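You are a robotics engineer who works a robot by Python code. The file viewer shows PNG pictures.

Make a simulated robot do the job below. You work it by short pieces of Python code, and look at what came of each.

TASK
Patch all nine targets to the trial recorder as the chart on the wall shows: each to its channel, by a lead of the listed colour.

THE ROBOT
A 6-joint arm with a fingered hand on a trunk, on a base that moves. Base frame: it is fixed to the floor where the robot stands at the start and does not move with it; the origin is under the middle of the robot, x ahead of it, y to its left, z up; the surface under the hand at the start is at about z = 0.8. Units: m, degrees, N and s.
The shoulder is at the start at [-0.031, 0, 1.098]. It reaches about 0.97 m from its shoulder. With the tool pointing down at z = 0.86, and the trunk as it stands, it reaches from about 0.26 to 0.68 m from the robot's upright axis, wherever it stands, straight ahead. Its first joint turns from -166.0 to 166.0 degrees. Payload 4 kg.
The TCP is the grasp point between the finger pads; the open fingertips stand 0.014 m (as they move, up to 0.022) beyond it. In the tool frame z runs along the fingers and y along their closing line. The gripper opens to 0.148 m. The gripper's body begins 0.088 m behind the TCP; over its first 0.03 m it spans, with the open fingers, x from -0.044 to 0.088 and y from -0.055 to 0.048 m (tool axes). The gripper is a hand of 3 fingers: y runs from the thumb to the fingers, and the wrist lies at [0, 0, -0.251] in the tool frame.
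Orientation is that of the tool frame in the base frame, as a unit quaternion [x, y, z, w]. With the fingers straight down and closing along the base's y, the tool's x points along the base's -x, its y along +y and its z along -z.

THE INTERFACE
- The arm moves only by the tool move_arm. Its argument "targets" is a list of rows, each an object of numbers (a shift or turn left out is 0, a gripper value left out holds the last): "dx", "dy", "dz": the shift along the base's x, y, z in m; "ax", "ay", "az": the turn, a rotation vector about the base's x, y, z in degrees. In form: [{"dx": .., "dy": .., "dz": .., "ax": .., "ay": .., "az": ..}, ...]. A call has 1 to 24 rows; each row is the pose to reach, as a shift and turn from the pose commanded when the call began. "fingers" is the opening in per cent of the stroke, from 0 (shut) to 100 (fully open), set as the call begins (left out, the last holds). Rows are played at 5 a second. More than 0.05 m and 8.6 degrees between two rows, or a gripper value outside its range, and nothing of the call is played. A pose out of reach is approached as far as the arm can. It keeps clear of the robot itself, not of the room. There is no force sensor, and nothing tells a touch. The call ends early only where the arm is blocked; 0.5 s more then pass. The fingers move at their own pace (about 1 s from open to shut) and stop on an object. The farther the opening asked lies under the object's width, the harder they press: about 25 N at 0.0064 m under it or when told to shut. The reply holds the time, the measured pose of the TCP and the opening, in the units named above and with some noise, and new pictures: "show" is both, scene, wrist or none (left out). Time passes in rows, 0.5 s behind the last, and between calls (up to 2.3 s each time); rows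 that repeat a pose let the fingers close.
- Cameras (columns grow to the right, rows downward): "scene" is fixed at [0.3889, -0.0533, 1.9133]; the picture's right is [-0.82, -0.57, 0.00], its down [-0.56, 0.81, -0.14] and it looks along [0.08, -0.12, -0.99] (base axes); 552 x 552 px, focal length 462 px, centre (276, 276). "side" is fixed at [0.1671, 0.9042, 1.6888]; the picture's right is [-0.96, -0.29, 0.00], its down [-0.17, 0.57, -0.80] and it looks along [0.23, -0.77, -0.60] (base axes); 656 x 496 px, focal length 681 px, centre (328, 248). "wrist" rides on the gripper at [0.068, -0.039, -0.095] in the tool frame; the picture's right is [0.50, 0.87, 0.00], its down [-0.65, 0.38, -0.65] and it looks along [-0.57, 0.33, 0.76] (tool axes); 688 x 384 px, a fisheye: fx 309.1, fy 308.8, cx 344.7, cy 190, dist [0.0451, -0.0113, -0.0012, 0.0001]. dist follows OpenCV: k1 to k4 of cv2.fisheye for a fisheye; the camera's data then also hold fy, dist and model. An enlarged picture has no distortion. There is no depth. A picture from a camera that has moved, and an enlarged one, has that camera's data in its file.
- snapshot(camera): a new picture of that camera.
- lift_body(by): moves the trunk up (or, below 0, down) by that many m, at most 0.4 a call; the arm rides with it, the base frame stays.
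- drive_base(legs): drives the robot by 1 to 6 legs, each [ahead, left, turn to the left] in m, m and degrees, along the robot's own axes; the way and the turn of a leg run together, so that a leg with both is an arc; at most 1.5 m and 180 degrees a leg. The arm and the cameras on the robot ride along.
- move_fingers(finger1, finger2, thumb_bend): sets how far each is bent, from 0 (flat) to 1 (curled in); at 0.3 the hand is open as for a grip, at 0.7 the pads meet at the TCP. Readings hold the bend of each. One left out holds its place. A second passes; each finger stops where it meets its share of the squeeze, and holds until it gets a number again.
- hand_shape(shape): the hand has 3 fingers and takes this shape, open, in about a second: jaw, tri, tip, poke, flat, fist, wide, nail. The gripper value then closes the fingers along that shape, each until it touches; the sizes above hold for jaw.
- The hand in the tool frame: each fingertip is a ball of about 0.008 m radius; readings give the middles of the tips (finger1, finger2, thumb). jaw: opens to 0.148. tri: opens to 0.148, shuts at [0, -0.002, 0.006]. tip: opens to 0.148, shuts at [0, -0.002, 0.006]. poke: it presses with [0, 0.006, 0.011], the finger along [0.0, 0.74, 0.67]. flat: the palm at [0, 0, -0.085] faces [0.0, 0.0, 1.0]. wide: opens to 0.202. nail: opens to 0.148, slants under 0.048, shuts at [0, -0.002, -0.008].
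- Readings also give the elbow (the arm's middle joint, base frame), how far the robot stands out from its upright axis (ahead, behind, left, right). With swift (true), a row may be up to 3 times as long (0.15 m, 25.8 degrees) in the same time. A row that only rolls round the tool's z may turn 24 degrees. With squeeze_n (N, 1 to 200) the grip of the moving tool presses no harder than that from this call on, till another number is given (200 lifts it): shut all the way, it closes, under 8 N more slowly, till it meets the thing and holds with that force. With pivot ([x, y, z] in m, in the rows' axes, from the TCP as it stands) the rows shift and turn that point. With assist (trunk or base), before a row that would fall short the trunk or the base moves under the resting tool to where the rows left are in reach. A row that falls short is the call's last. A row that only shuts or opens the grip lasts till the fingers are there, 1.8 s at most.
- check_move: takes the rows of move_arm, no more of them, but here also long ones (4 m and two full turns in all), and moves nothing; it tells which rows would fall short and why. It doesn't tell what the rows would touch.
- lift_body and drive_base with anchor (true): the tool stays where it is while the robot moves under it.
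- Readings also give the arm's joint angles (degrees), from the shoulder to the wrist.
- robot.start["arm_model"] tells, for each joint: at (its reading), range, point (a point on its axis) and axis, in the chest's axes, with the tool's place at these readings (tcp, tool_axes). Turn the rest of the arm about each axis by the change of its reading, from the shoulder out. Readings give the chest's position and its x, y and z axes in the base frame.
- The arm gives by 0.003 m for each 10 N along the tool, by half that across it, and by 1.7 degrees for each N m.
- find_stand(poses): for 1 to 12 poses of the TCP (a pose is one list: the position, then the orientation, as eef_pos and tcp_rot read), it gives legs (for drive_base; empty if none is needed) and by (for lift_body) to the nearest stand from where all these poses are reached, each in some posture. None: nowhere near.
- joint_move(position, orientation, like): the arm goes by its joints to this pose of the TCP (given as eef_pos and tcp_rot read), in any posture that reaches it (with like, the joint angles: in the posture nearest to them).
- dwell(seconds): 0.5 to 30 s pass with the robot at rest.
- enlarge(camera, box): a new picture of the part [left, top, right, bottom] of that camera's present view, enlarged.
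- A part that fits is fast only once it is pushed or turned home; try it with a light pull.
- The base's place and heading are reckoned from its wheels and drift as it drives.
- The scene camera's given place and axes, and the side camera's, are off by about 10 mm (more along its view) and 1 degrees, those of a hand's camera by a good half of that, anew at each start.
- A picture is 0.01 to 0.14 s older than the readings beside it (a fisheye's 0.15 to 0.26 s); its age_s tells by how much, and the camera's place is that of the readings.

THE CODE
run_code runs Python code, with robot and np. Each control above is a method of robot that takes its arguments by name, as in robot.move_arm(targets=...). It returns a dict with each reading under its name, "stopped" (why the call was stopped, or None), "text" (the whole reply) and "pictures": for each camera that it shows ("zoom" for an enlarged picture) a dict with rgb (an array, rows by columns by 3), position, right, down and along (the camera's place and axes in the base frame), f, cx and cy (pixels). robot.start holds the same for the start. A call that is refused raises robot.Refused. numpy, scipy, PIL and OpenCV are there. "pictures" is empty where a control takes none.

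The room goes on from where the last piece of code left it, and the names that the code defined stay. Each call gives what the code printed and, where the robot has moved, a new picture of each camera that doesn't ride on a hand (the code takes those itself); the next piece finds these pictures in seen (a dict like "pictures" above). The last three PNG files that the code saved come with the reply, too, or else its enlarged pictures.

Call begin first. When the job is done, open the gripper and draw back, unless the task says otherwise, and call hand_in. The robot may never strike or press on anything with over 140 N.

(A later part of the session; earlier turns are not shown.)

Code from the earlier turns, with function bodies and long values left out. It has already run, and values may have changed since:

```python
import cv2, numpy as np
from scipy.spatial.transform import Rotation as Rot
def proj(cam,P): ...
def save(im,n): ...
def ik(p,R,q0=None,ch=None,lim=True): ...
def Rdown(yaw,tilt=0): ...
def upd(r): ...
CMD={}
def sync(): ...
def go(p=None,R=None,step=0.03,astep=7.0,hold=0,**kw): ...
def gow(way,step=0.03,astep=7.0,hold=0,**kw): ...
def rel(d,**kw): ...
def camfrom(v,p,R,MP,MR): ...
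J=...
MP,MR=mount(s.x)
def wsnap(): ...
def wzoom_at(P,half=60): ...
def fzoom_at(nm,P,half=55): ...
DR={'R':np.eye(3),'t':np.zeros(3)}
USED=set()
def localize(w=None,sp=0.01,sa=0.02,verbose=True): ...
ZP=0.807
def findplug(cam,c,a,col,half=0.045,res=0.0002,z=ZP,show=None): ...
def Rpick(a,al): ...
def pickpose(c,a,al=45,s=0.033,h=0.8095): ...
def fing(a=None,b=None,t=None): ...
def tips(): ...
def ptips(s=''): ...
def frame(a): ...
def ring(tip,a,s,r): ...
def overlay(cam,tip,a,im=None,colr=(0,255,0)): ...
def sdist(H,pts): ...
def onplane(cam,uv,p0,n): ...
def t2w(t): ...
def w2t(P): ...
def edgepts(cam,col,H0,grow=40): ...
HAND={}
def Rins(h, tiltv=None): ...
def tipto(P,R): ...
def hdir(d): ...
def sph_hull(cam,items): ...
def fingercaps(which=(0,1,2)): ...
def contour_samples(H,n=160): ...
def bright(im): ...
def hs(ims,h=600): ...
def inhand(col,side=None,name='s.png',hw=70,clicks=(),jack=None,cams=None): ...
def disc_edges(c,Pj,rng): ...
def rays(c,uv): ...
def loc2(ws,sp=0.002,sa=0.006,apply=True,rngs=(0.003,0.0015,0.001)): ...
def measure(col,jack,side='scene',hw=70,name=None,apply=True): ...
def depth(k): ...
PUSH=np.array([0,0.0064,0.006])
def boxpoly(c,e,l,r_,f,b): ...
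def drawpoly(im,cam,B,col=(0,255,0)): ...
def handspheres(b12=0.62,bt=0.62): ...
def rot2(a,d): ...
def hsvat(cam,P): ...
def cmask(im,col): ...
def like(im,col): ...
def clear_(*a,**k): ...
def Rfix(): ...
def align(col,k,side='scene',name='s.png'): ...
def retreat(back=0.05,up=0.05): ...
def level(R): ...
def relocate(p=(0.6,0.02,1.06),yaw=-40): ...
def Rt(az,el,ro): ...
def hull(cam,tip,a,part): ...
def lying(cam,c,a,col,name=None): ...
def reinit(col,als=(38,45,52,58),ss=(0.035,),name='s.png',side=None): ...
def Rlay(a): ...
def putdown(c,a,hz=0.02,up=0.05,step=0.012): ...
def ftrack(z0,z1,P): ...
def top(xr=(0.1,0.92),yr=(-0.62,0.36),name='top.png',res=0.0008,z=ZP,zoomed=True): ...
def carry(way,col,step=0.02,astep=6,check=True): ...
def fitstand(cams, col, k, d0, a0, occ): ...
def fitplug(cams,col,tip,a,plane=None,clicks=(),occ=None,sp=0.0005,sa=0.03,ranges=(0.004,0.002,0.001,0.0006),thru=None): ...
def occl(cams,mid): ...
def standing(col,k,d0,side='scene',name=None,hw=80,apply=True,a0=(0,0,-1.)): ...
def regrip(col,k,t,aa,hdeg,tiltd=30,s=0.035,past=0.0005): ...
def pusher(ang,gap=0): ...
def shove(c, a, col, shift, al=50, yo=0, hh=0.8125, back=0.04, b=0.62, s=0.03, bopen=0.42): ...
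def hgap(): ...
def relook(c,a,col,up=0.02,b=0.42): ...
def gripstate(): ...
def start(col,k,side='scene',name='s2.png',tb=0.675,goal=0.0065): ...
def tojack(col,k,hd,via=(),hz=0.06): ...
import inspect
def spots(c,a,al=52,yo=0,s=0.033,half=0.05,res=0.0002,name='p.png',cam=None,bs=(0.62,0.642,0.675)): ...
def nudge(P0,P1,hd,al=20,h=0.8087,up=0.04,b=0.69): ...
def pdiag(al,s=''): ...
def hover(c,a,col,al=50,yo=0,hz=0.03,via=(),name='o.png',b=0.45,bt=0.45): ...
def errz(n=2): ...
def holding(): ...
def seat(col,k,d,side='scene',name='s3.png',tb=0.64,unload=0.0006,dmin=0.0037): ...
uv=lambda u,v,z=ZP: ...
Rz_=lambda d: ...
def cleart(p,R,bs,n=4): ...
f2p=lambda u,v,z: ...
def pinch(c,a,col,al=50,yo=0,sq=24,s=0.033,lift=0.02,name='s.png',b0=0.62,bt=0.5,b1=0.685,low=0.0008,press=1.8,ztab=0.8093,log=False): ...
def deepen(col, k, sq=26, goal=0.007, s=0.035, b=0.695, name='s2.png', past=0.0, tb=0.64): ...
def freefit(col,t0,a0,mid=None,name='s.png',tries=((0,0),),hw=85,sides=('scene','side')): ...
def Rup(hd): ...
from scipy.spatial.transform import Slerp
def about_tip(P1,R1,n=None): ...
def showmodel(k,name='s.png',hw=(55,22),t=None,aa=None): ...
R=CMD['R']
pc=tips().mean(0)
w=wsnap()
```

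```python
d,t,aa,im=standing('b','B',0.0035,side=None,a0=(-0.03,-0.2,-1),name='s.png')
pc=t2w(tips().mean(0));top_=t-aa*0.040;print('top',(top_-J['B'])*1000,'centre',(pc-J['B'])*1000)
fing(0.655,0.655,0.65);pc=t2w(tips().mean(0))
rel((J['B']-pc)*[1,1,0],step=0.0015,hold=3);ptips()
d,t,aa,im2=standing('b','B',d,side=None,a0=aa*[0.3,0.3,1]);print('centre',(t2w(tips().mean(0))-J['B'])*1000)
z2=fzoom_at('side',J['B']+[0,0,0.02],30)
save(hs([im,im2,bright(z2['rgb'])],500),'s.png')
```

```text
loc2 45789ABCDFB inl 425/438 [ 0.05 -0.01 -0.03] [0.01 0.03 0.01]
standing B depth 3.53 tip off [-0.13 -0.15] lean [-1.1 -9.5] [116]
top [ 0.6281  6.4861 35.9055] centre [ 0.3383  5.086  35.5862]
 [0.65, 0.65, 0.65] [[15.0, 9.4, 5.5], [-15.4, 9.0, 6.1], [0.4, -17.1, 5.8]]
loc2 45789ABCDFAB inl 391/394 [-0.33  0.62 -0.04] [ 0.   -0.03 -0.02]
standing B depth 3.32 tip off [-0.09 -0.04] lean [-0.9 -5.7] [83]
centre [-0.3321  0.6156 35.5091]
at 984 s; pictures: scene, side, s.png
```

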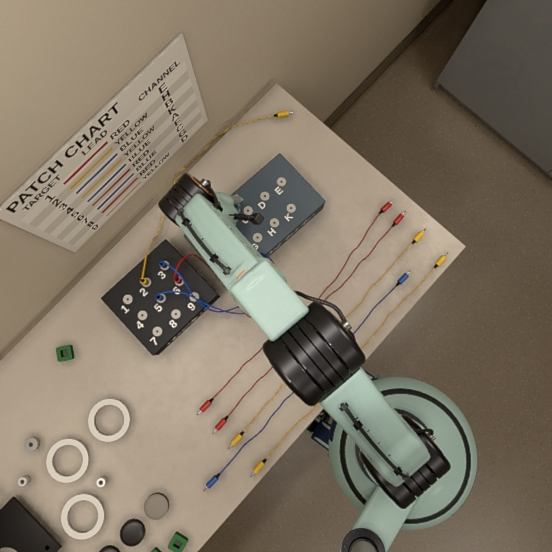

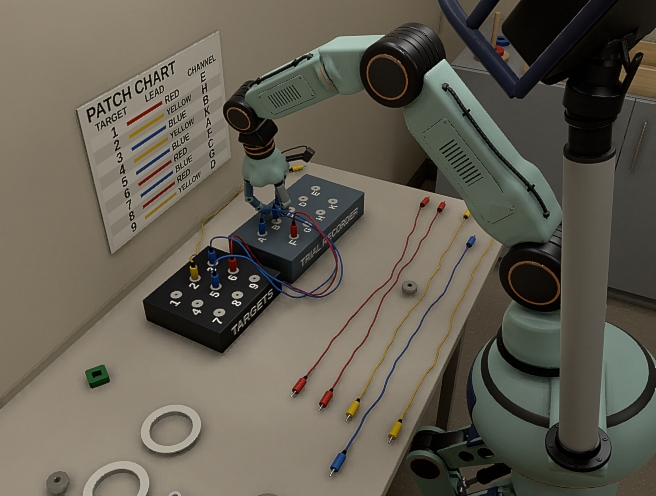

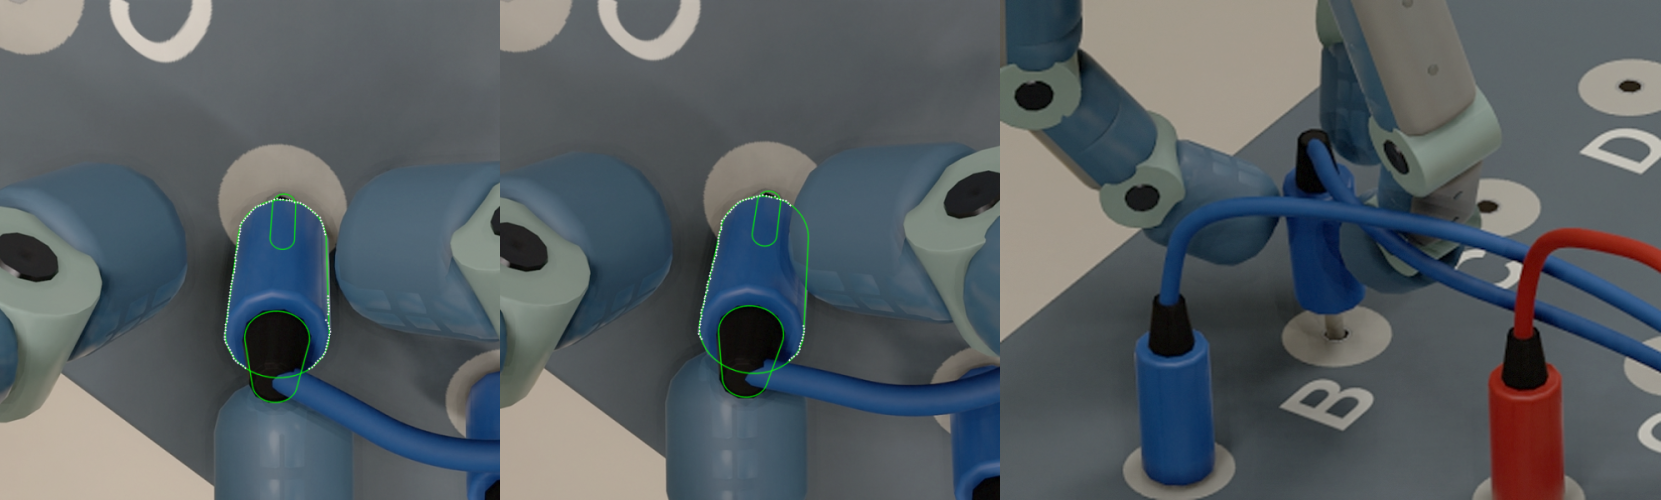

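```python
R=Rpick(hdir(-95),0);C3=np.array([0,0,0.006])
go(J['B']+[0,0.0005,0.037]-R@C3,R,step=0.003,astep=2.5,hold=1)
go(J['B']+[0,0.001,0.049]-R@C3,R,step=0.003,hold=2);w=wsnap();loc2([w])
d,t,aa,im=standing('b','B',d,side=None,a0=aa)
top_=t-aa*0.047;print('top',(top_-J['B'])*1000)
assert d>0.0025 and np.linalg.norm(aa[:2])<0.2
go(np.r_[J['B'][:2]+0.4*(top_-J['B'])[:2],J['B'][2]+0.050-d]-R@C3,R,step=0.002,hold=1,squeeze_n=24)
fing(0.686,0.686,0.686);ptips('neck')
go(np.r_[J['B'][:2],J['B'][2]+0.050-d]-R@C3,R,step=0.002,hold=2)
d,t,aa,im2=standing('b','B',d,side=None,a0=aa*[0.5,0.5,1],apply=False)
z2=fzoom_at('side',J['B']+[0,0,0.02],30)
save(hs([im,im2,bright(z2['rgb'])],500),'s.png')
```

```text
loc2 3789BCF inl 294/295 [ 0.03 -0.91  0.53] [-0.35 -0.02 -0.1 ]
loc2 3789BCFB inl 329/340 [ 0.04 -0.02 -0.04] [0.   0.01 0.  ]
standing B depth 2.41 tip off [-0.14 -0.13] lean [-0.3 -5.7] [98]
top [ 0.0994  4.5437 44.3602]
Traceback (most recent call last):
  File "code141", line 6, in <module>
    assert d>0.0025 and np.linalg.norm(aa[:2])<0.2
           ^^^^^^^^^^^^^^^^^^^^^^^^^^^^^^^^^^^^^^^
AssertionError
at 987 s; pictures: scene, side, 1421_zoom.png
```

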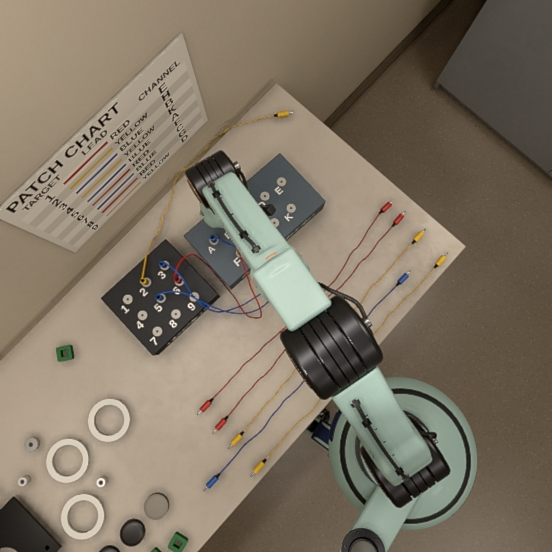

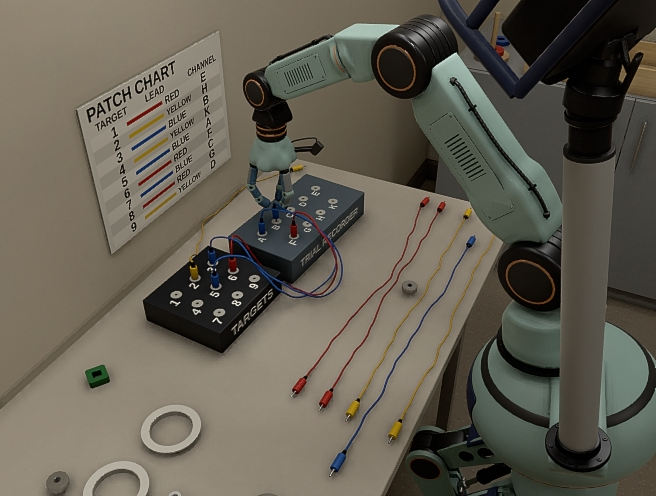

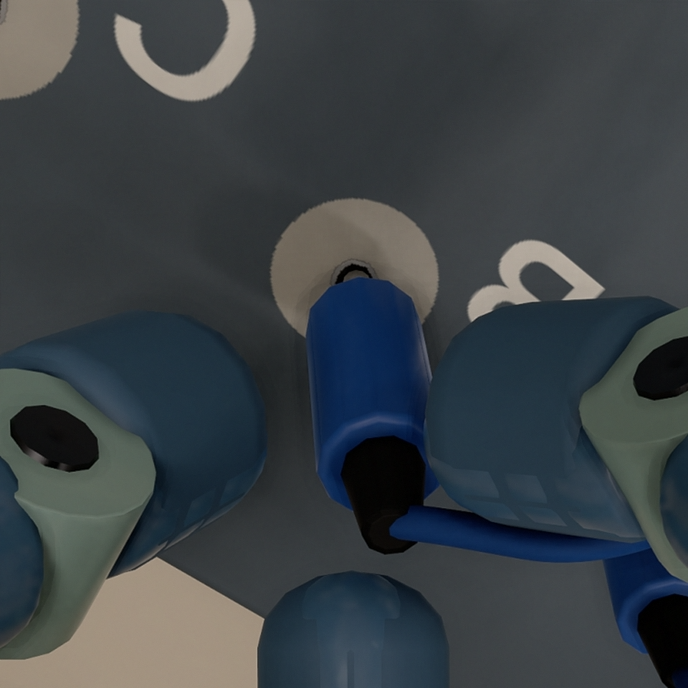

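```python
go(np.r_[J['B'][:2]+0.5*(top_-J['B'])[:2],J['B'][2]+0.049-d]-R@C3,R,step=0.002,hold=1,squeeze_n=24)
fing(0.686,0.686,0.686);ptips('neck')
go(np.r_[J['B'][:2],J['B'][2]+0.049-d]-R@C3,R,step=0.002,hold=2)
ims=[]
for i in range(3):
    rel((0,0,-0.003),step=0.0015,hold=2);d,t,aa,im2=standing('b','B',d+0.002,side=None,a0=aa*[0.5,0.5,1],apply=False);ptips();ims.append(im2)
    if np.linalg.norm(aa[:2])>0.15: break
z2=fzoom_at('side',J['B']+[0,0,0.02],30)
save(hs([ims[0],ims[-1],bright(z2['rgb'])],500),'s.png')
```

```text
neck [0.68, 0.68, 0.68] [[10.6, 5.5, 5.9], [-10.8, 6.2, 6.5], [0.2, -12.8, 6.3]]
loc2 45789BCFB inl 343/348 [ 0.21 -0.06  0.47] [ 0.11 -0.1  -0.09]
standing B depth 3.98 tip off [-0.28  0.03] lean [-4.1  1. ] [49]
 [0.68, 0.68, 0.68] [[10.6, 5.5, 5.9], [-9.7, 5.3, 6.2], [0.2, -12.8, 6.3]]
loc2 456789BCDFB inl 378/386 [ 0.52 -0.12  0.74] [ 0.08 -0.03 -0.12]
standing B depth 4.56 tip off [0.06 0.17] lean [0.6 3.2] [51]
 [0.68, 0.68, 0.68] [[10.6, 5.5, 5.9], [-10.1, 5.2, 6.3], [0.2, -12.8, 6.3]]
loc2 456789BCDFB inl 377/386 [ 0.37 -0.36  1.57] [ 0.02 -0.19 -0.12]
standing B depth 7.10 tip off [-0.48 -0.01] lean [-4.   0.4] [48]
 [0.68, 0.67, 0.68] [[10.6, 5.5, 5.9], [-11.7, 6.9, 4.7], [-0.6, -10.8, 6.2]]
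at 993 s; pictures: scene, side, s.png
```

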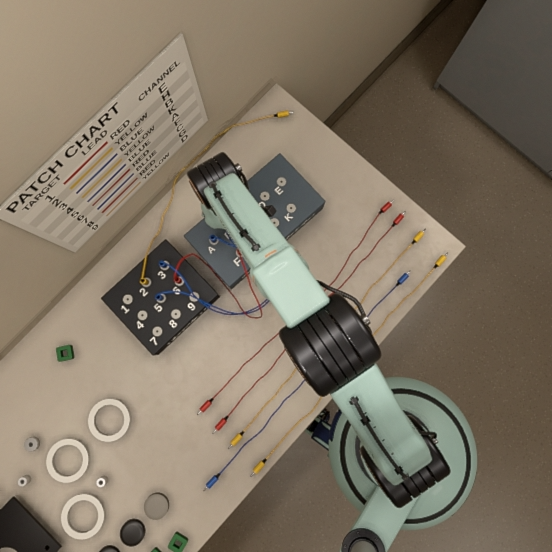

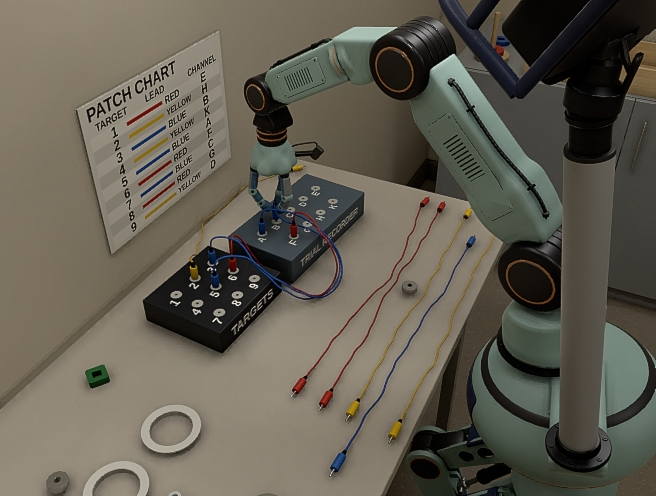

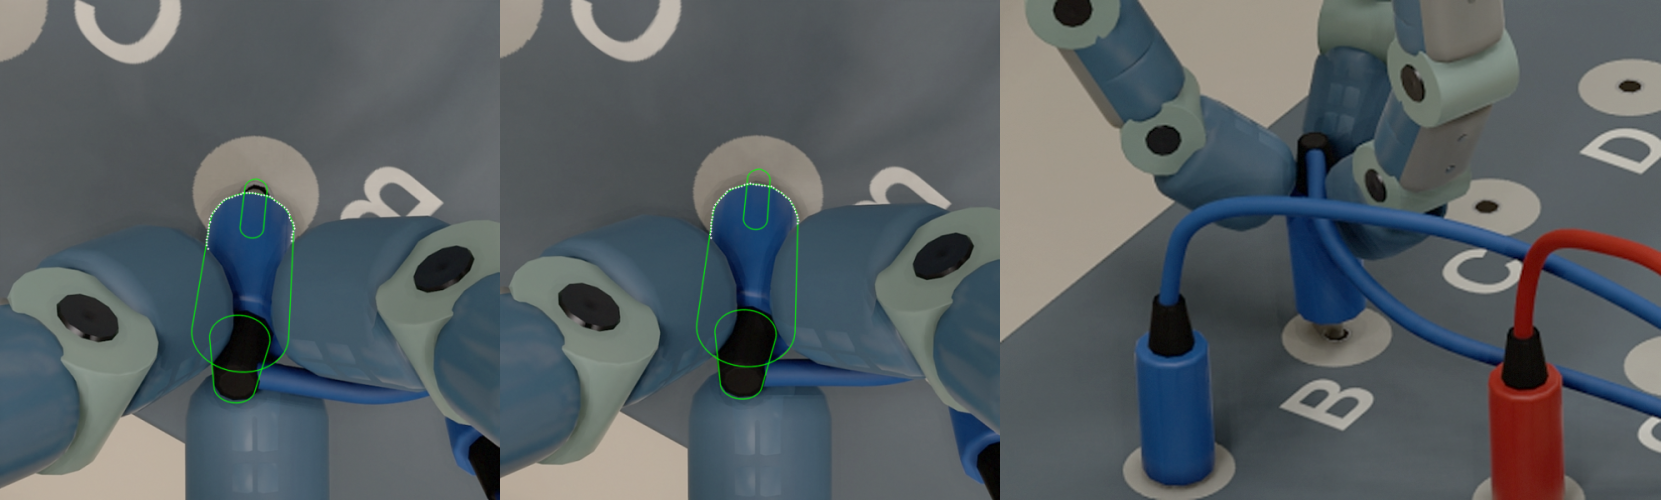

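```python
for i in range(7):
    rel((0,0,-0.0028),step=0.0014,hold=2);d,t,aa,im2=standing('b','B',min(d+0.002,0.0135),side=None,a0=(0,0,-1),apply=False);ptips()
    lag=np.linalg.norm(HAND['true'][0]-CMD['p']);print('lag %.1f'%(lag*1000))
    if (d>0.0128 and lag>0.004) or lag>0.0075: break
rel((0,0,0.009),step=0.003,hold=1);fing(0.62,0.62,0.62);rel((0,0,0.004),hold=3)
d,t,aa,im=standing('b','B',0.0135,side='side',name='s.png')
```

```text
loc2 456789BCDFAB inl 377/387 [0.38 0.01 1.21] [ 0.11  0.02 -0.09]
standing B depth 9.11 tip off [-0.2  -0.18] lean [-1.3 -1.3] [49]
 [0.67, 0.67, 0.68] [[11.8, 6.3, 5.9], [-11.8, 5.7, 6.9], [0.0, -12.9, 6.1]]
lag 1.3
loc2 456789BCDFAB inl 366/398 [ 0.78  0.18 -0.34] [ 0.09 -0.16 -0.11]
standing B depth 9.44 tip off [-0.48 -0.43] lean [-3.2 -2.5] [47]
 [0.66, 0.67, 0.67] [[13.0, 6.9, 5.7], [-11.3, 5.3, 7.0], [-0.3, -15.4, 5.5]]
lag 0.9
loc2 456789BCDFAB inl 378/385 [ 1.6   0.18 -0.76] [ 0.11 -0.2  -0.09]
standing B depth 10.43 tip off [-0.34 -1.22] lean [-1.9 -6.8] [46]
 [0.65, 0.69, 0.66] [[13.3, 9.3, 7.9], [-8.1, 6.4, 5.1], [0.3, -13.2, 3.8]]
lag 1.8
loc2 456789ABCDFAB inl 400/406 [ 0.18 -0.38 -0.27] [ 0.08 -0.11 -0.12]
standing B depth 8.31 tip off [ 0.26 -0.23] lean [ 2. -2.] [28]
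 [0.65, 0.66, 0.69] [[17.0, 3.2, 7.1], [-13.1, 6.0, 6.9], [0.1, -8.7, 4.6]]
lag 0.5
loc2 456789BCDFB inl 381/383 [ 2.26 -0.13  0.23] [ 0.07 -0.21 -0.1 ]
standing B depth 8.94 tip off [ 0.18 -0.26] lean [ 1.8 -3.1] [46]
 [0.7, 0.7, 0.68] [[1.7, 14.3, 6.0], [-8.0, 4.4, 6.3], [-0.2, -15.2, 9.1]]
lag 2.3
loc2 456789ACDF inl 340/344 [-0.08 -1.57 -0.58] [ 0.09  0.02 -0.12]
standing B depth 7.49 tip off [-0.02 -0.53] lean [ 0.3 -4.1] [50]
 [0.66, 0.66, 0.68] [[14.2, 5.3, 6.9], [-12.6, 5.8, 8.4], [1.0, -11.4, 5.5]]
lag 1.7
loc2 456789BCDFB inl 363/373 [1.29 0.16 1.17] [ 0.1   0.05 -0.08]
standing B depth 8.63 tip off [ 0.25 -0.14] lean [ 2.  -1.4] [50]
 [0.7, 0.69, 0.69] [[2.5, 13.2, 4.7], [-10.6, 4.1, 5.9], [-0.1, -12.9, 6.6]]
lag 1.7
loc2 3789ABCDFAB inl 405/421 [ 0.13 -0.33  0.  ] [ 0.11 -0.04 -0.08]
standing B depth 7.53 tip off [ 0.04 -0.02] lean [-0.  -1.6] [121, 78]
at 1005 s; pictures: scene, side, s.png
```

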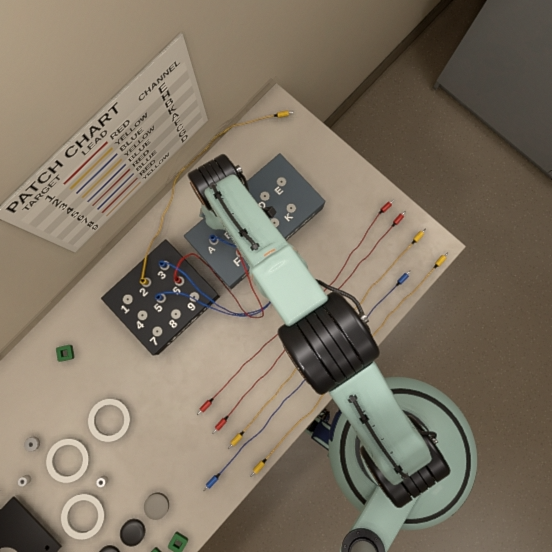

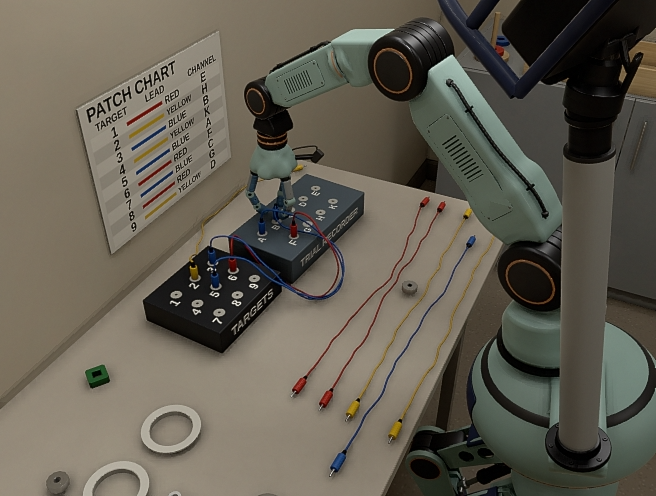

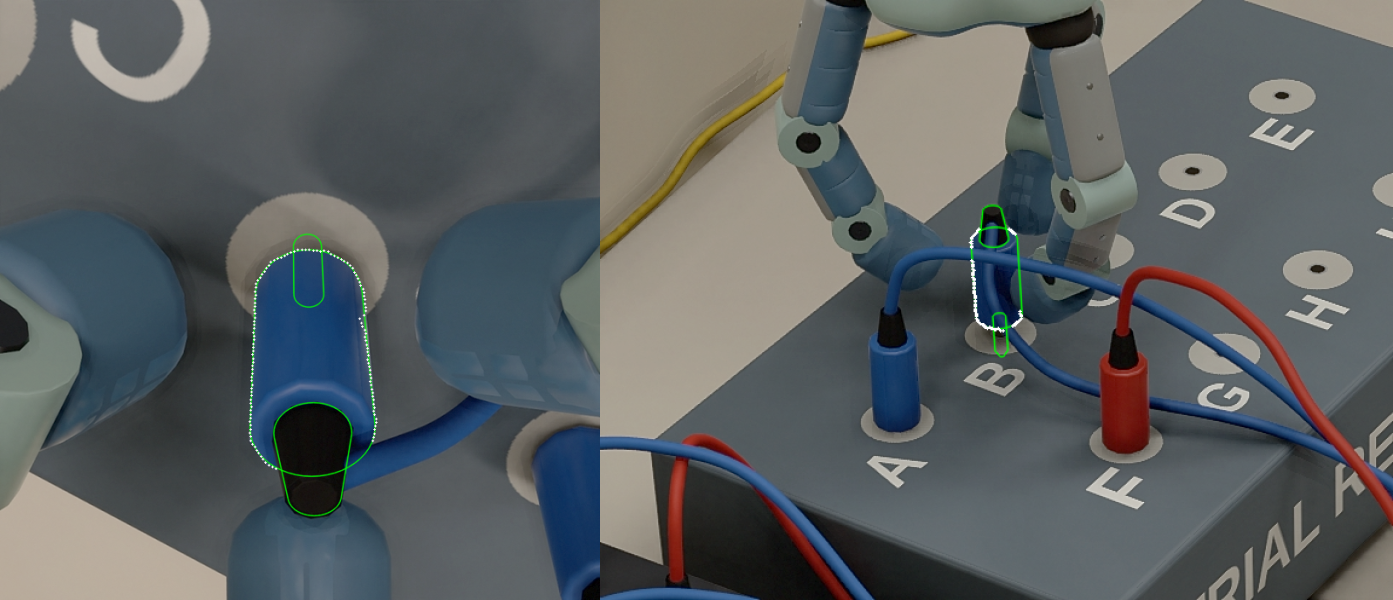

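```python
fing(0.605,0.605,0.61);rel((0,0,0.014),step=0.005,hold=0)
R=Rpick(hdir(-108),-38);h=hdir(-108)
P0=t2w(PUSH);P1=J['B']+[0,0,0.047]+h*0.002;R0=CMD['R'];sl=Slerp([0,1],Rot.from_matrix([R0,R]))
way=[(P0+(P1-P0)*f_-sl(f_).as_matrix()@PUSH,sl(f_).as_matrix()) for f_ in np.linspace(0,1,8)[1:]]
gow(way,step=0.01,astep=4,hold=3)
d=seat('b','B',0.0075,unload=None);print(d,USED)
```

```text
loc2 4689ABCDAB inl 356/365 [ 0.56 -0.09 -1.04] [ 0.2  -0.1   0.14]
standing B depth 7.55 tip off [ 0.13 -0.37] lean [-0.1 -1.9] [123, 93]
clear push [(12.3, 'thtip', 'box1'), (15.5, 'tha', 'box1'), (20.2, 'thdist', 'box1')]
neck [0.69, 0.69, 0.64] [[9.7, 3.9, 6.0], [-8.8, 3.9, 5.9], [0.3, -18.8, 6.0]]
loc2 235689ABCDFAB inl 363/380 [-0.39 -0.36  3.91] [ 0.07 -0.18 -0.1 ]
standing B depth 11.45 tip off [0.36 0.47] lean [1.3 2.4] [46, 23]
loc2 235689ABCDFAB inl 341/352 [-0.25 -0.17  3.64] [ 0.07 -0.2  -0.07]
standing B depth 14.17 tip off [0.04 0.08] lean [-0.2  0.5] [52, 16]
pushed [0.67, 0.68, 0.64] [[9.9, 8.1, 5.9], [-10.0, 7.6, 6.0], [0.3, -18.8, 6.0]]
loc2 4689ABCDAB inl 327/335 [-0.37  0.58  0.72] [-0.02 -0.02 -0.02]
standing B depth 13.93 tip off [0.24 0.08] lean [0.5 1.2] [98, 119]
0.013925661354806329 {'F', '3', 'B', '5', '2', 'A', '6'}
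at 1020 s; pictures: scene, side, s3.png
```

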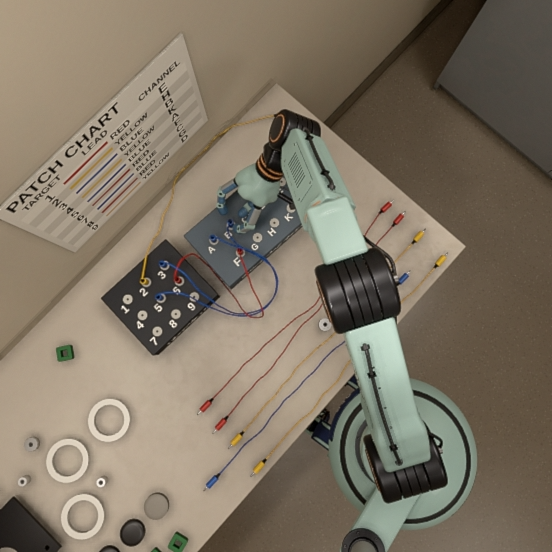

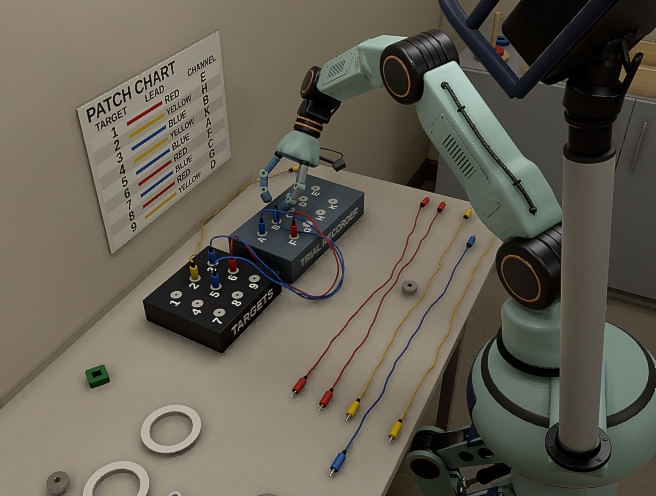

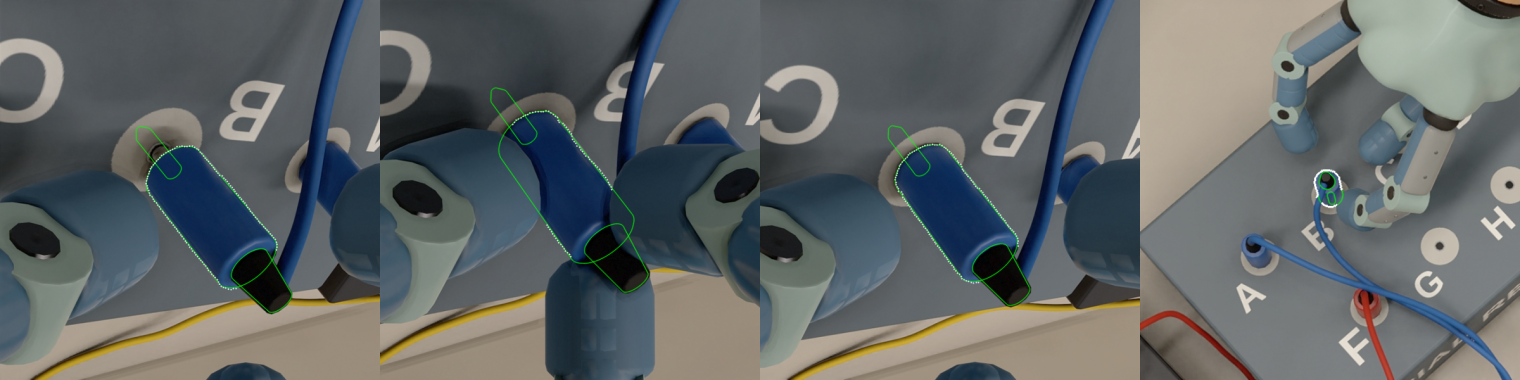

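```python
rel(hdir(-100)*0.06+[0,0,0.02],step=0.015,hold=0)
gow([((0.54,-0.38,0.98),Rpick(hdir(-120),-30)),((0.45,-0.47,1.0),Rpick(hdir(-130),-10)),((0.36,-0.56,1.05),Rpick(hdir(-140),0))],hold=2);sync()
cam=top((0.12,0.8),(-0.55,0.34),res=0.0008)
z=fzoom_at('side',(0.56,-0.1,0.87),105);save(bright(z['rgb']),'w.png')
```

```text
at 1025 s; pictures: scene, side, top.png, w.png
```

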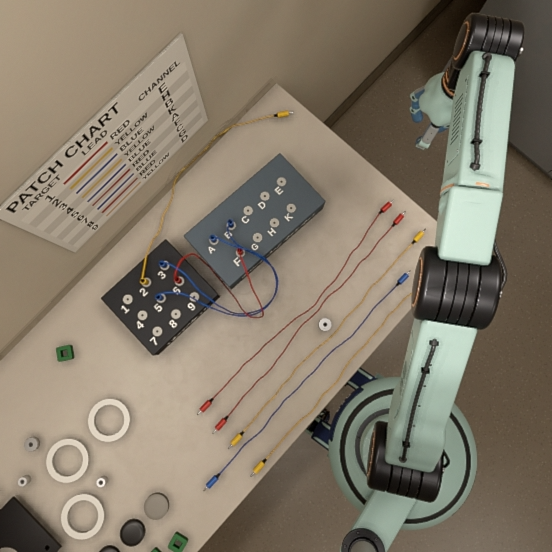

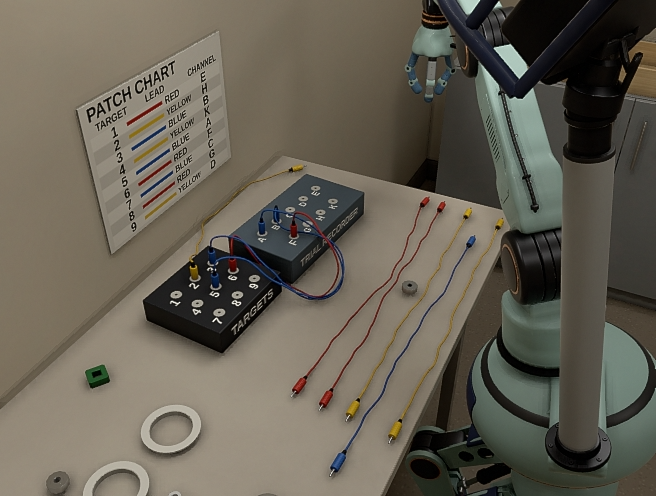

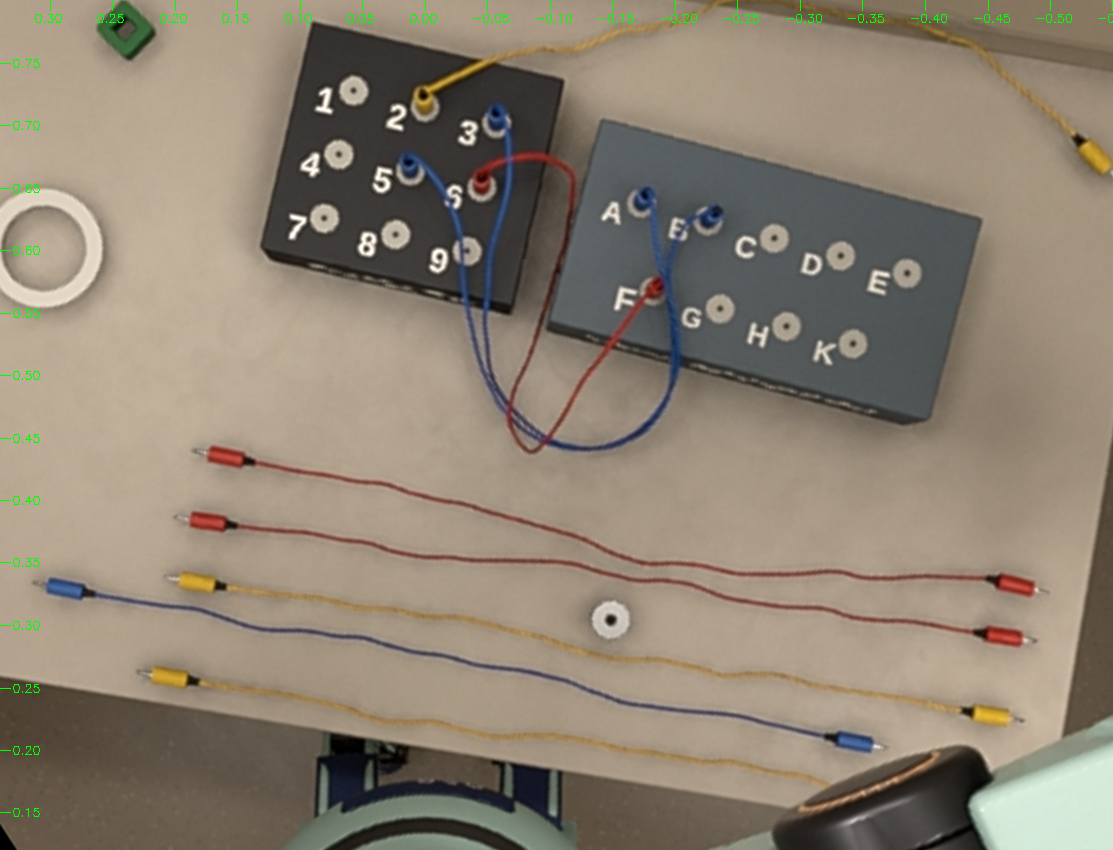

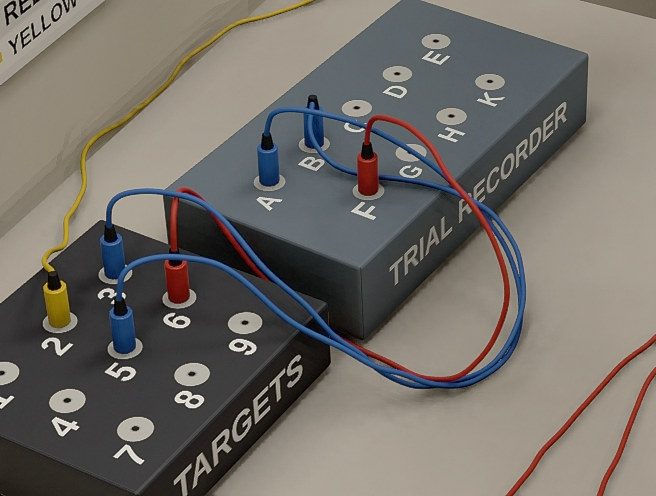

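```python
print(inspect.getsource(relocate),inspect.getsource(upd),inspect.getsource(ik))
HAND['tip']=np.array([0,-0.0126,0.0353]);HAND['a']=np.array([0,-np.cos(np.radians(48)),np.sin(np.radians(48))])
picks={'Y1':((0.335,0.183),82),'R2':((0.435,0.168),82),'R3':((0.384,0.175),82),'B3':((0.33,0.29),82),'Y2':((0.26,0.205),82),'r1':((0.33,-0.42),-115),'r2':((0.38,-0.36),-120),'r3':((0.25,-0.35),-120)}
ins={'9':130,'8':130,'7':140,'4':135,'1':125,'G':-135,'C':-112,'H':-135,'D':-115,'K':-135,'E':-120}
def reach(off):
    off=np.r_[off,0];out=[]
    for k,(c_,ad) in picks.items():
        p,R=pickpose(np.r_[c_,ZP],hdir(ad),al=50);best=min((ik(p-off,R,np.array(q0,float)) for q0 in ([24,26,140,120,45,-20],[24,26,140,-100,45,-20],[0,26,140,100,45,100],[0,26,140,100,45,-100])),key=lambda x:x[1])
        out.append('%s:%d%s'%(k,best[0][2],'!' if best[1]>1 else ''))
    for k,hd in ins.items():
        R=Rins(hdir(hd));p=tipto(J[k],R);best=min((ik(p-off,R,np.array(q0,float)) for q0 in ([36,33,87,51,69,-130],[-20,33,87,-40,60,0],[-20,33,87,-40,60,-100])),key=lambda x:x[1])
        out.append('%s:%d%s'%(k,best[0][2],'!' if best[1]>1 else ''))
    print(off[:2],' '.join(out))
for off in [(-0.07,0),(-0.07,-0.08),(-0.10,-0.08),(-0.12,-0.08)]: reach(off)
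```

```text
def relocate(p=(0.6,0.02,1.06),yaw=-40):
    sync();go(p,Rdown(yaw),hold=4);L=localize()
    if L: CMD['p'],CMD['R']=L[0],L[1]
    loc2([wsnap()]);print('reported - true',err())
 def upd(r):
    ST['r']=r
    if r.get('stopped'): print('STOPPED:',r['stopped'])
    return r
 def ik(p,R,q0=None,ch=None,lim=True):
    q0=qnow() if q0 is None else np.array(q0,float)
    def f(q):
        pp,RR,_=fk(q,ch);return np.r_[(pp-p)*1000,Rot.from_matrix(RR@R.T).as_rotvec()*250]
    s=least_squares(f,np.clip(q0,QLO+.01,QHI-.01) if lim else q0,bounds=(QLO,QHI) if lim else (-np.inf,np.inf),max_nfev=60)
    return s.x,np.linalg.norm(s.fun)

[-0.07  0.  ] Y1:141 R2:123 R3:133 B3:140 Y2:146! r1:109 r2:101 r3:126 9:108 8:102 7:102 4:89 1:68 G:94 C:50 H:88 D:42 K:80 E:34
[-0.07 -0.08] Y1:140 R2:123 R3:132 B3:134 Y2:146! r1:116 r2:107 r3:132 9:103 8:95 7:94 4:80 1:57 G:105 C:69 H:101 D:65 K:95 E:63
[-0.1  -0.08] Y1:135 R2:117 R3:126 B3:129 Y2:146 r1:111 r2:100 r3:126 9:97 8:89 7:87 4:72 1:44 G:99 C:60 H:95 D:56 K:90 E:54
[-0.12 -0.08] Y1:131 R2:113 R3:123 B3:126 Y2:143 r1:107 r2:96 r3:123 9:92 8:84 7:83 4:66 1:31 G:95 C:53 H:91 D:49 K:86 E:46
at 1025 s; pictures: none, as the robot has not moved
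```

```python
gow([((0.45,-0.35,1.12),Rpick(hdir(-160),0))],hold=0)
r=upd(robot.drive_base(legs=[[-0.105,-0.08,0]]));print(r['text'][:400])
sync();gow([((0.45,-0.15,1.12),Rpick(hdir(175),0))])
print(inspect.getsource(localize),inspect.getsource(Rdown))
relocate((0.56,0.0,1.08),-20)
print(DR)
```

```text
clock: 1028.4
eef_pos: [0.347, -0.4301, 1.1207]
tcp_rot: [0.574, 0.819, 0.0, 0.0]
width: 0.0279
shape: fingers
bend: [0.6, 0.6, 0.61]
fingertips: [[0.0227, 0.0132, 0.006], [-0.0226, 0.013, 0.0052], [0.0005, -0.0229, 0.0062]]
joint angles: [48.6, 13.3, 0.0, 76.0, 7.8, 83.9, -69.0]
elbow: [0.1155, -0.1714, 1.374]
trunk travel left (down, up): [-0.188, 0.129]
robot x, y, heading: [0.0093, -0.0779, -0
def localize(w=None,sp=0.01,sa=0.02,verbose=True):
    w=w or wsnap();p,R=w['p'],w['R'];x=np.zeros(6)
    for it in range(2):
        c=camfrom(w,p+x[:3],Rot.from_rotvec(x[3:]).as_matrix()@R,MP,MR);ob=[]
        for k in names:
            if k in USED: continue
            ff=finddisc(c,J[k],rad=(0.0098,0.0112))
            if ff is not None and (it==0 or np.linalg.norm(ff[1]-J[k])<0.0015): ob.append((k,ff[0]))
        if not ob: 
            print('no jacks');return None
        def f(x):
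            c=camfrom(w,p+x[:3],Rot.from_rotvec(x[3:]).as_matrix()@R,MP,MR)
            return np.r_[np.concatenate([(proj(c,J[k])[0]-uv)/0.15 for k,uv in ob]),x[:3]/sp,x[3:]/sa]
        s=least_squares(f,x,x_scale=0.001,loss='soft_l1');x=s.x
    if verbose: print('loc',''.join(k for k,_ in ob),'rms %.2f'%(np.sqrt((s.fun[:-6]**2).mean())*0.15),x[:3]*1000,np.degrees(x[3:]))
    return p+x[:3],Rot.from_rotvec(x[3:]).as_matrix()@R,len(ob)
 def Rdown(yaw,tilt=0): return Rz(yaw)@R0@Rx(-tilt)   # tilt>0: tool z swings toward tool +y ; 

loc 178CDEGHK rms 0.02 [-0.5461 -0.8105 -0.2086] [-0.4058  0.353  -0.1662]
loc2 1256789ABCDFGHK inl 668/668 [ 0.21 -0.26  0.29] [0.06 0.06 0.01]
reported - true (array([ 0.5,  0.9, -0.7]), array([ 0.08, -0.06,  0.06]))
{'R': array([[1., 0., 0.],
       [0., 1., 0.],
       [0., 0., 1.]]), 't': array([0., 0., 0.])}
at 1034 s; pictures: scene, side
```

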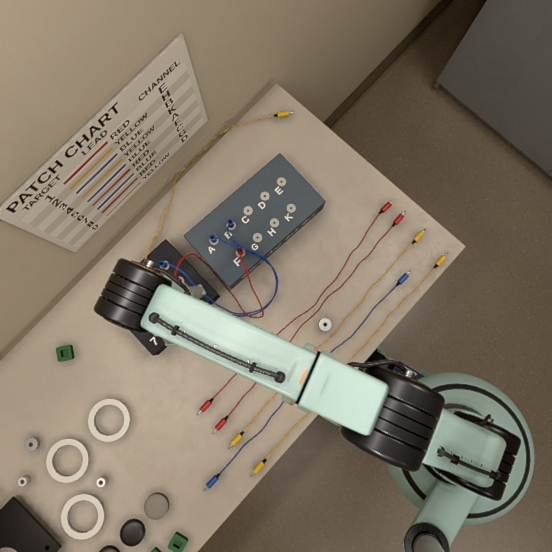

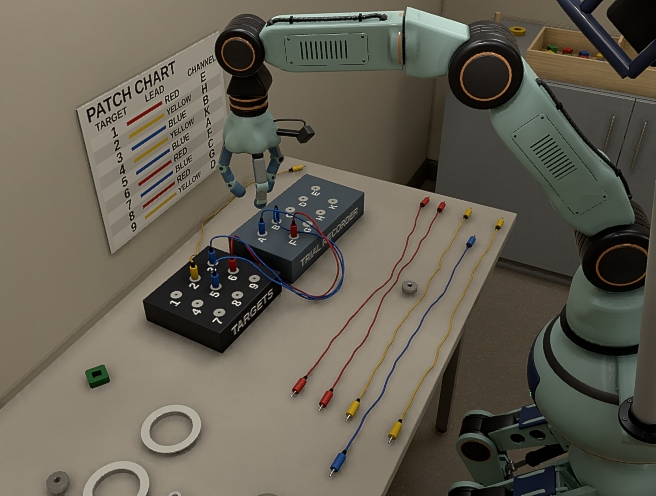

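```python
c,a=findplug(cam,(0.335,0.183),hdir(82),'y')
c,a=hover(c,a,'y',al=50,yo=0,hz=0.04,via=[((0.45,0.12,1.08),Rpick(hdir(120),10))],b=0.45)
c,a=shove(c,a,'y',0.014*hdir(-8),al=50,s=0.034)
spots(c,a,50,0,half=0.06,res=0.0003);
```

```text
plug [0.3342 0.1816 0.807 ] dir 80.7 area 355
simq worst 0.0 end [-11.  26. 136. 103.  46.  10.] min [-20.   6.  60.  -2.  43. -46.] max [-10.  26. 136. 103.  87.  79.]
clear way (160.6, 'f2tip', 'neck5') down [(138.5, 'wr3', 'gear'), (170.9, 'wr2', 'gear'), (172.1, 'cam', 'box0')]
plug [0.3351 0.1848 0.807 ] dir 80.1 area 435
  fit [0.3351 0.1828 0.8075] dir 79.9 pitch 0.5 [141]
clear [(143.8, 'wr3', 'gear'), (174.2, 'cam', 'box0'), (175.8, 'wr2', 'gear')] [(142.8, 'wr3', 'gear')]
plug [0.3462 0.1827 0.807 ] dir 78.1 area 434
  fit [0.3462 0.1809 0.8075] dir 78.1 pitch 0.2 [141]
at 1050 s; pictures: scene, side, o.png, p.png
```

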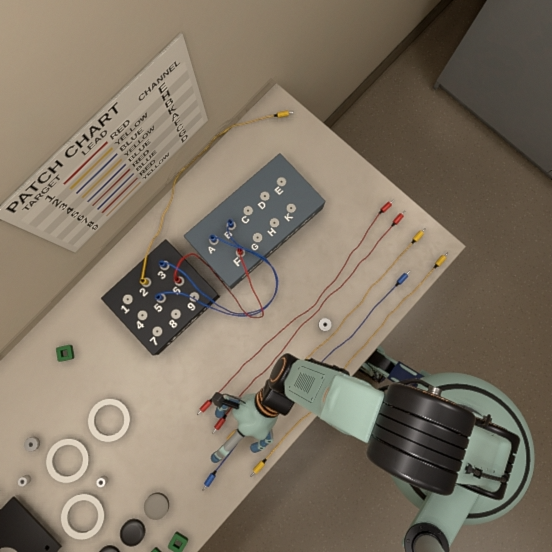

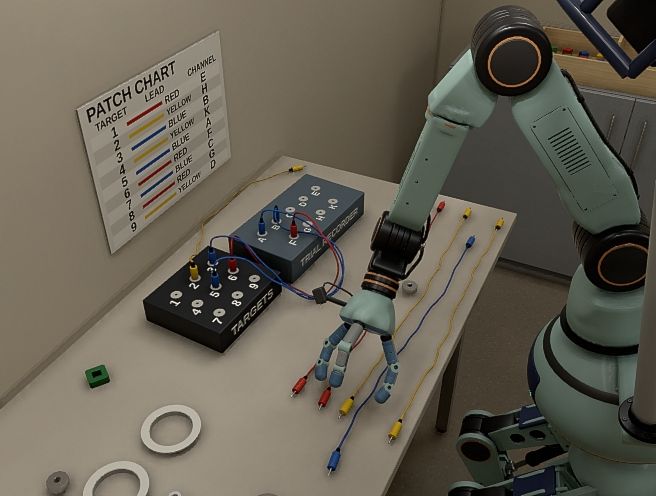

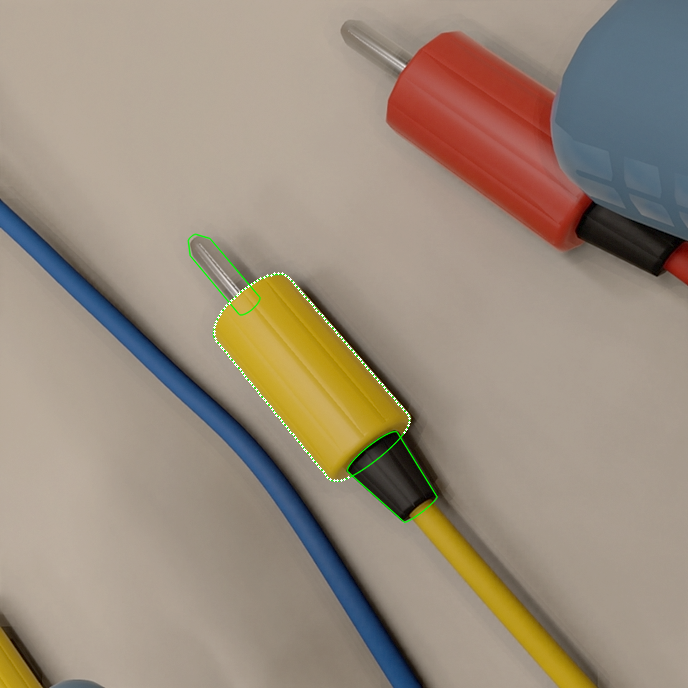

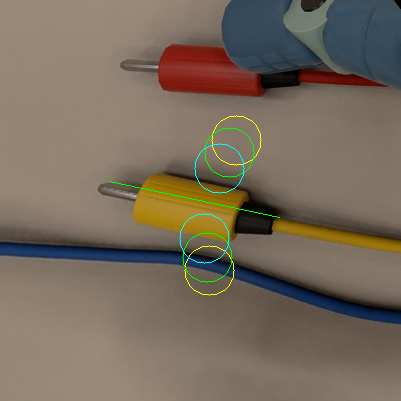

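```python
shove.__defaults__=(50,0,0.8155,0.04,0.62,0.030,0.42)
nudge((0.352,0.228),(0.320,0.226),85,al=25)
c,a=hover(c,a,'y',al=50,yo=0,hz=0.04,b=0.45)
spots(c,a,50,0,half=0.06,res=0.0003);
```

```text
clear [(180.1, 'cam', 'box0'), (201.5, 'f1mid', 'box0'), (203.3, 'f1c', 'box0')] [(205.9, 'cam', 'box0')]
simq worst 0.0 end [-31.  21. 126.  58.  18.  70.] min [-31.  17. 120.  42.  18.  34.] max [-17.  23. 131.  88.  34.  86.]
simq worst 0.0 end [-11.  26. 135. 106.  45.  10.] min [-25.  12. 130.  70.  25.  10.] max [-11.  26. 136. 106.  45.  56.]
clear way (172.0, 'wr3', 'gear') down [(139.2, 'wr3', 'gear'), (163.6, 'cam', 'box0'), (171.7, 'wr2', 'gear')]
plug [0.3463 0.1826 0.807 ] dir 78.3 area 439
  fit [0.3467 0.18   0.8086] dir 78.3 pitch 0.1 [140]
at 1061 s; pictures: scene, side, o.png, p.png
```

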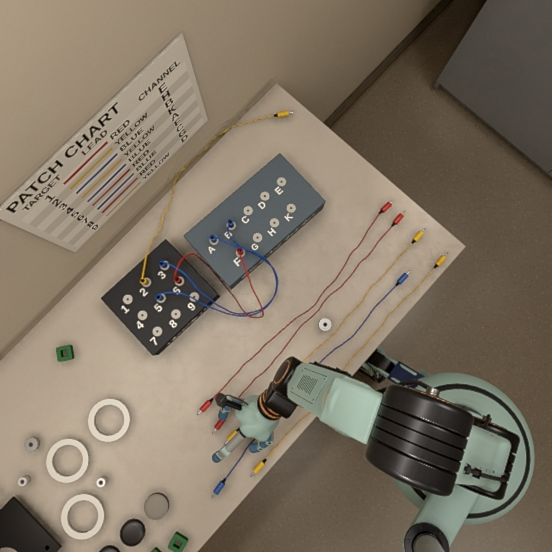

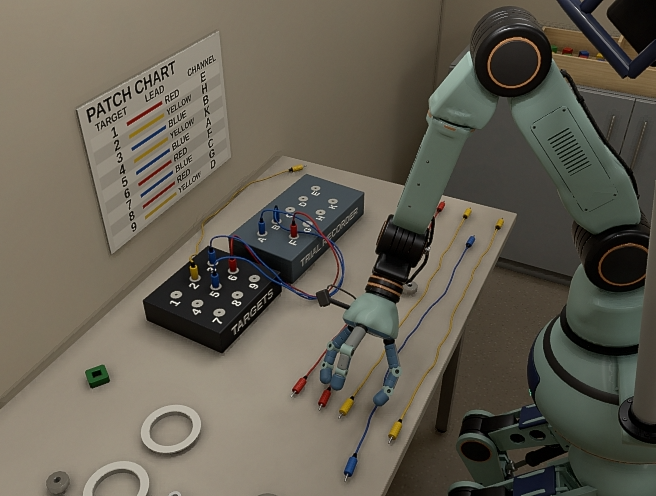

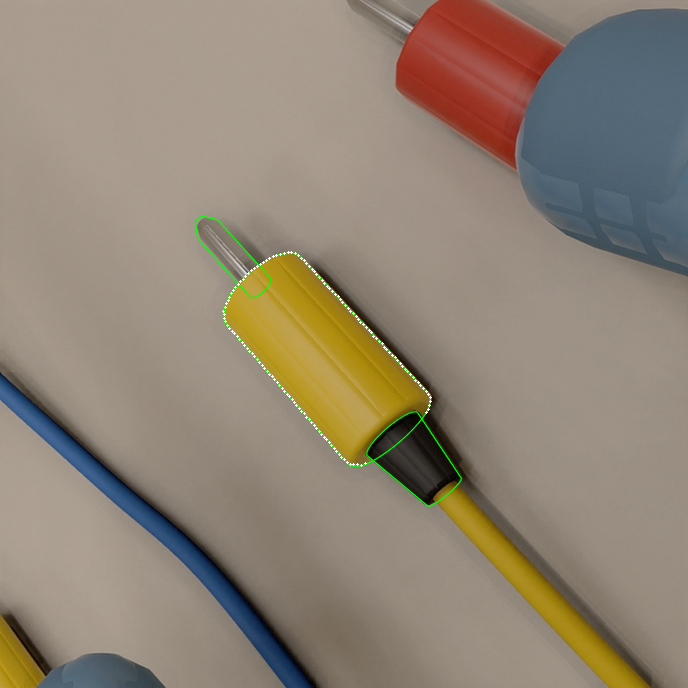

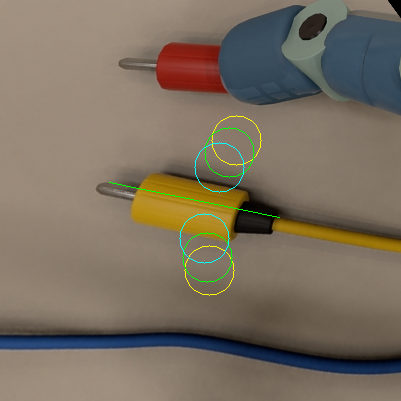

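```python
ok=pinch(c,a,'y',al=51,yo=0,sq=18,b1=0.68)
if ok: fing(t=0.61);pdiag(51,'thumb')
```

```text
clear [(135.0, 'wr3', 'gear'), (162.7, 'cam', 'box0'), (169.1, 'wr2', 'gear')]
  table give 0.5 z 0.8078
  table give 1.1 z 0.8072
down   x [ 20.4 -15.9] up [0.1 0.4] fw [-0.6 -2.7] hg 18.2 err [0.1 0.9 2.1]
shut   x [16.1 -9.9] up [1.  2.8] fw [2.6 3.5] hg 13.0 err [-1.1  1.1  0.2]
again  x [ 12.4 -13.5] up [1.1 1.9] fw [2.6 2.2] hg 13.0 err [-0.1  1.5  1.3]
up     x [  9.9 -15.4] up [-2.2 -2. ] fw [0.4 2.3] hg 12.7 err [-1.7  0.3 -1.3]
inhand tip [ 2.6 -9.6 35.2] alpha 52.4 skew 8.6 s 33.3 beyond 1.3 halfgap 12.7 n [92]
thumb  x [ 10.3 -14.4] up [-0.2  0.5] fw [0.7 3.6] hg 12.4 err [-1.6  0.3 -1.3]
at 1077 s; pictures: scene, side, s.png
```

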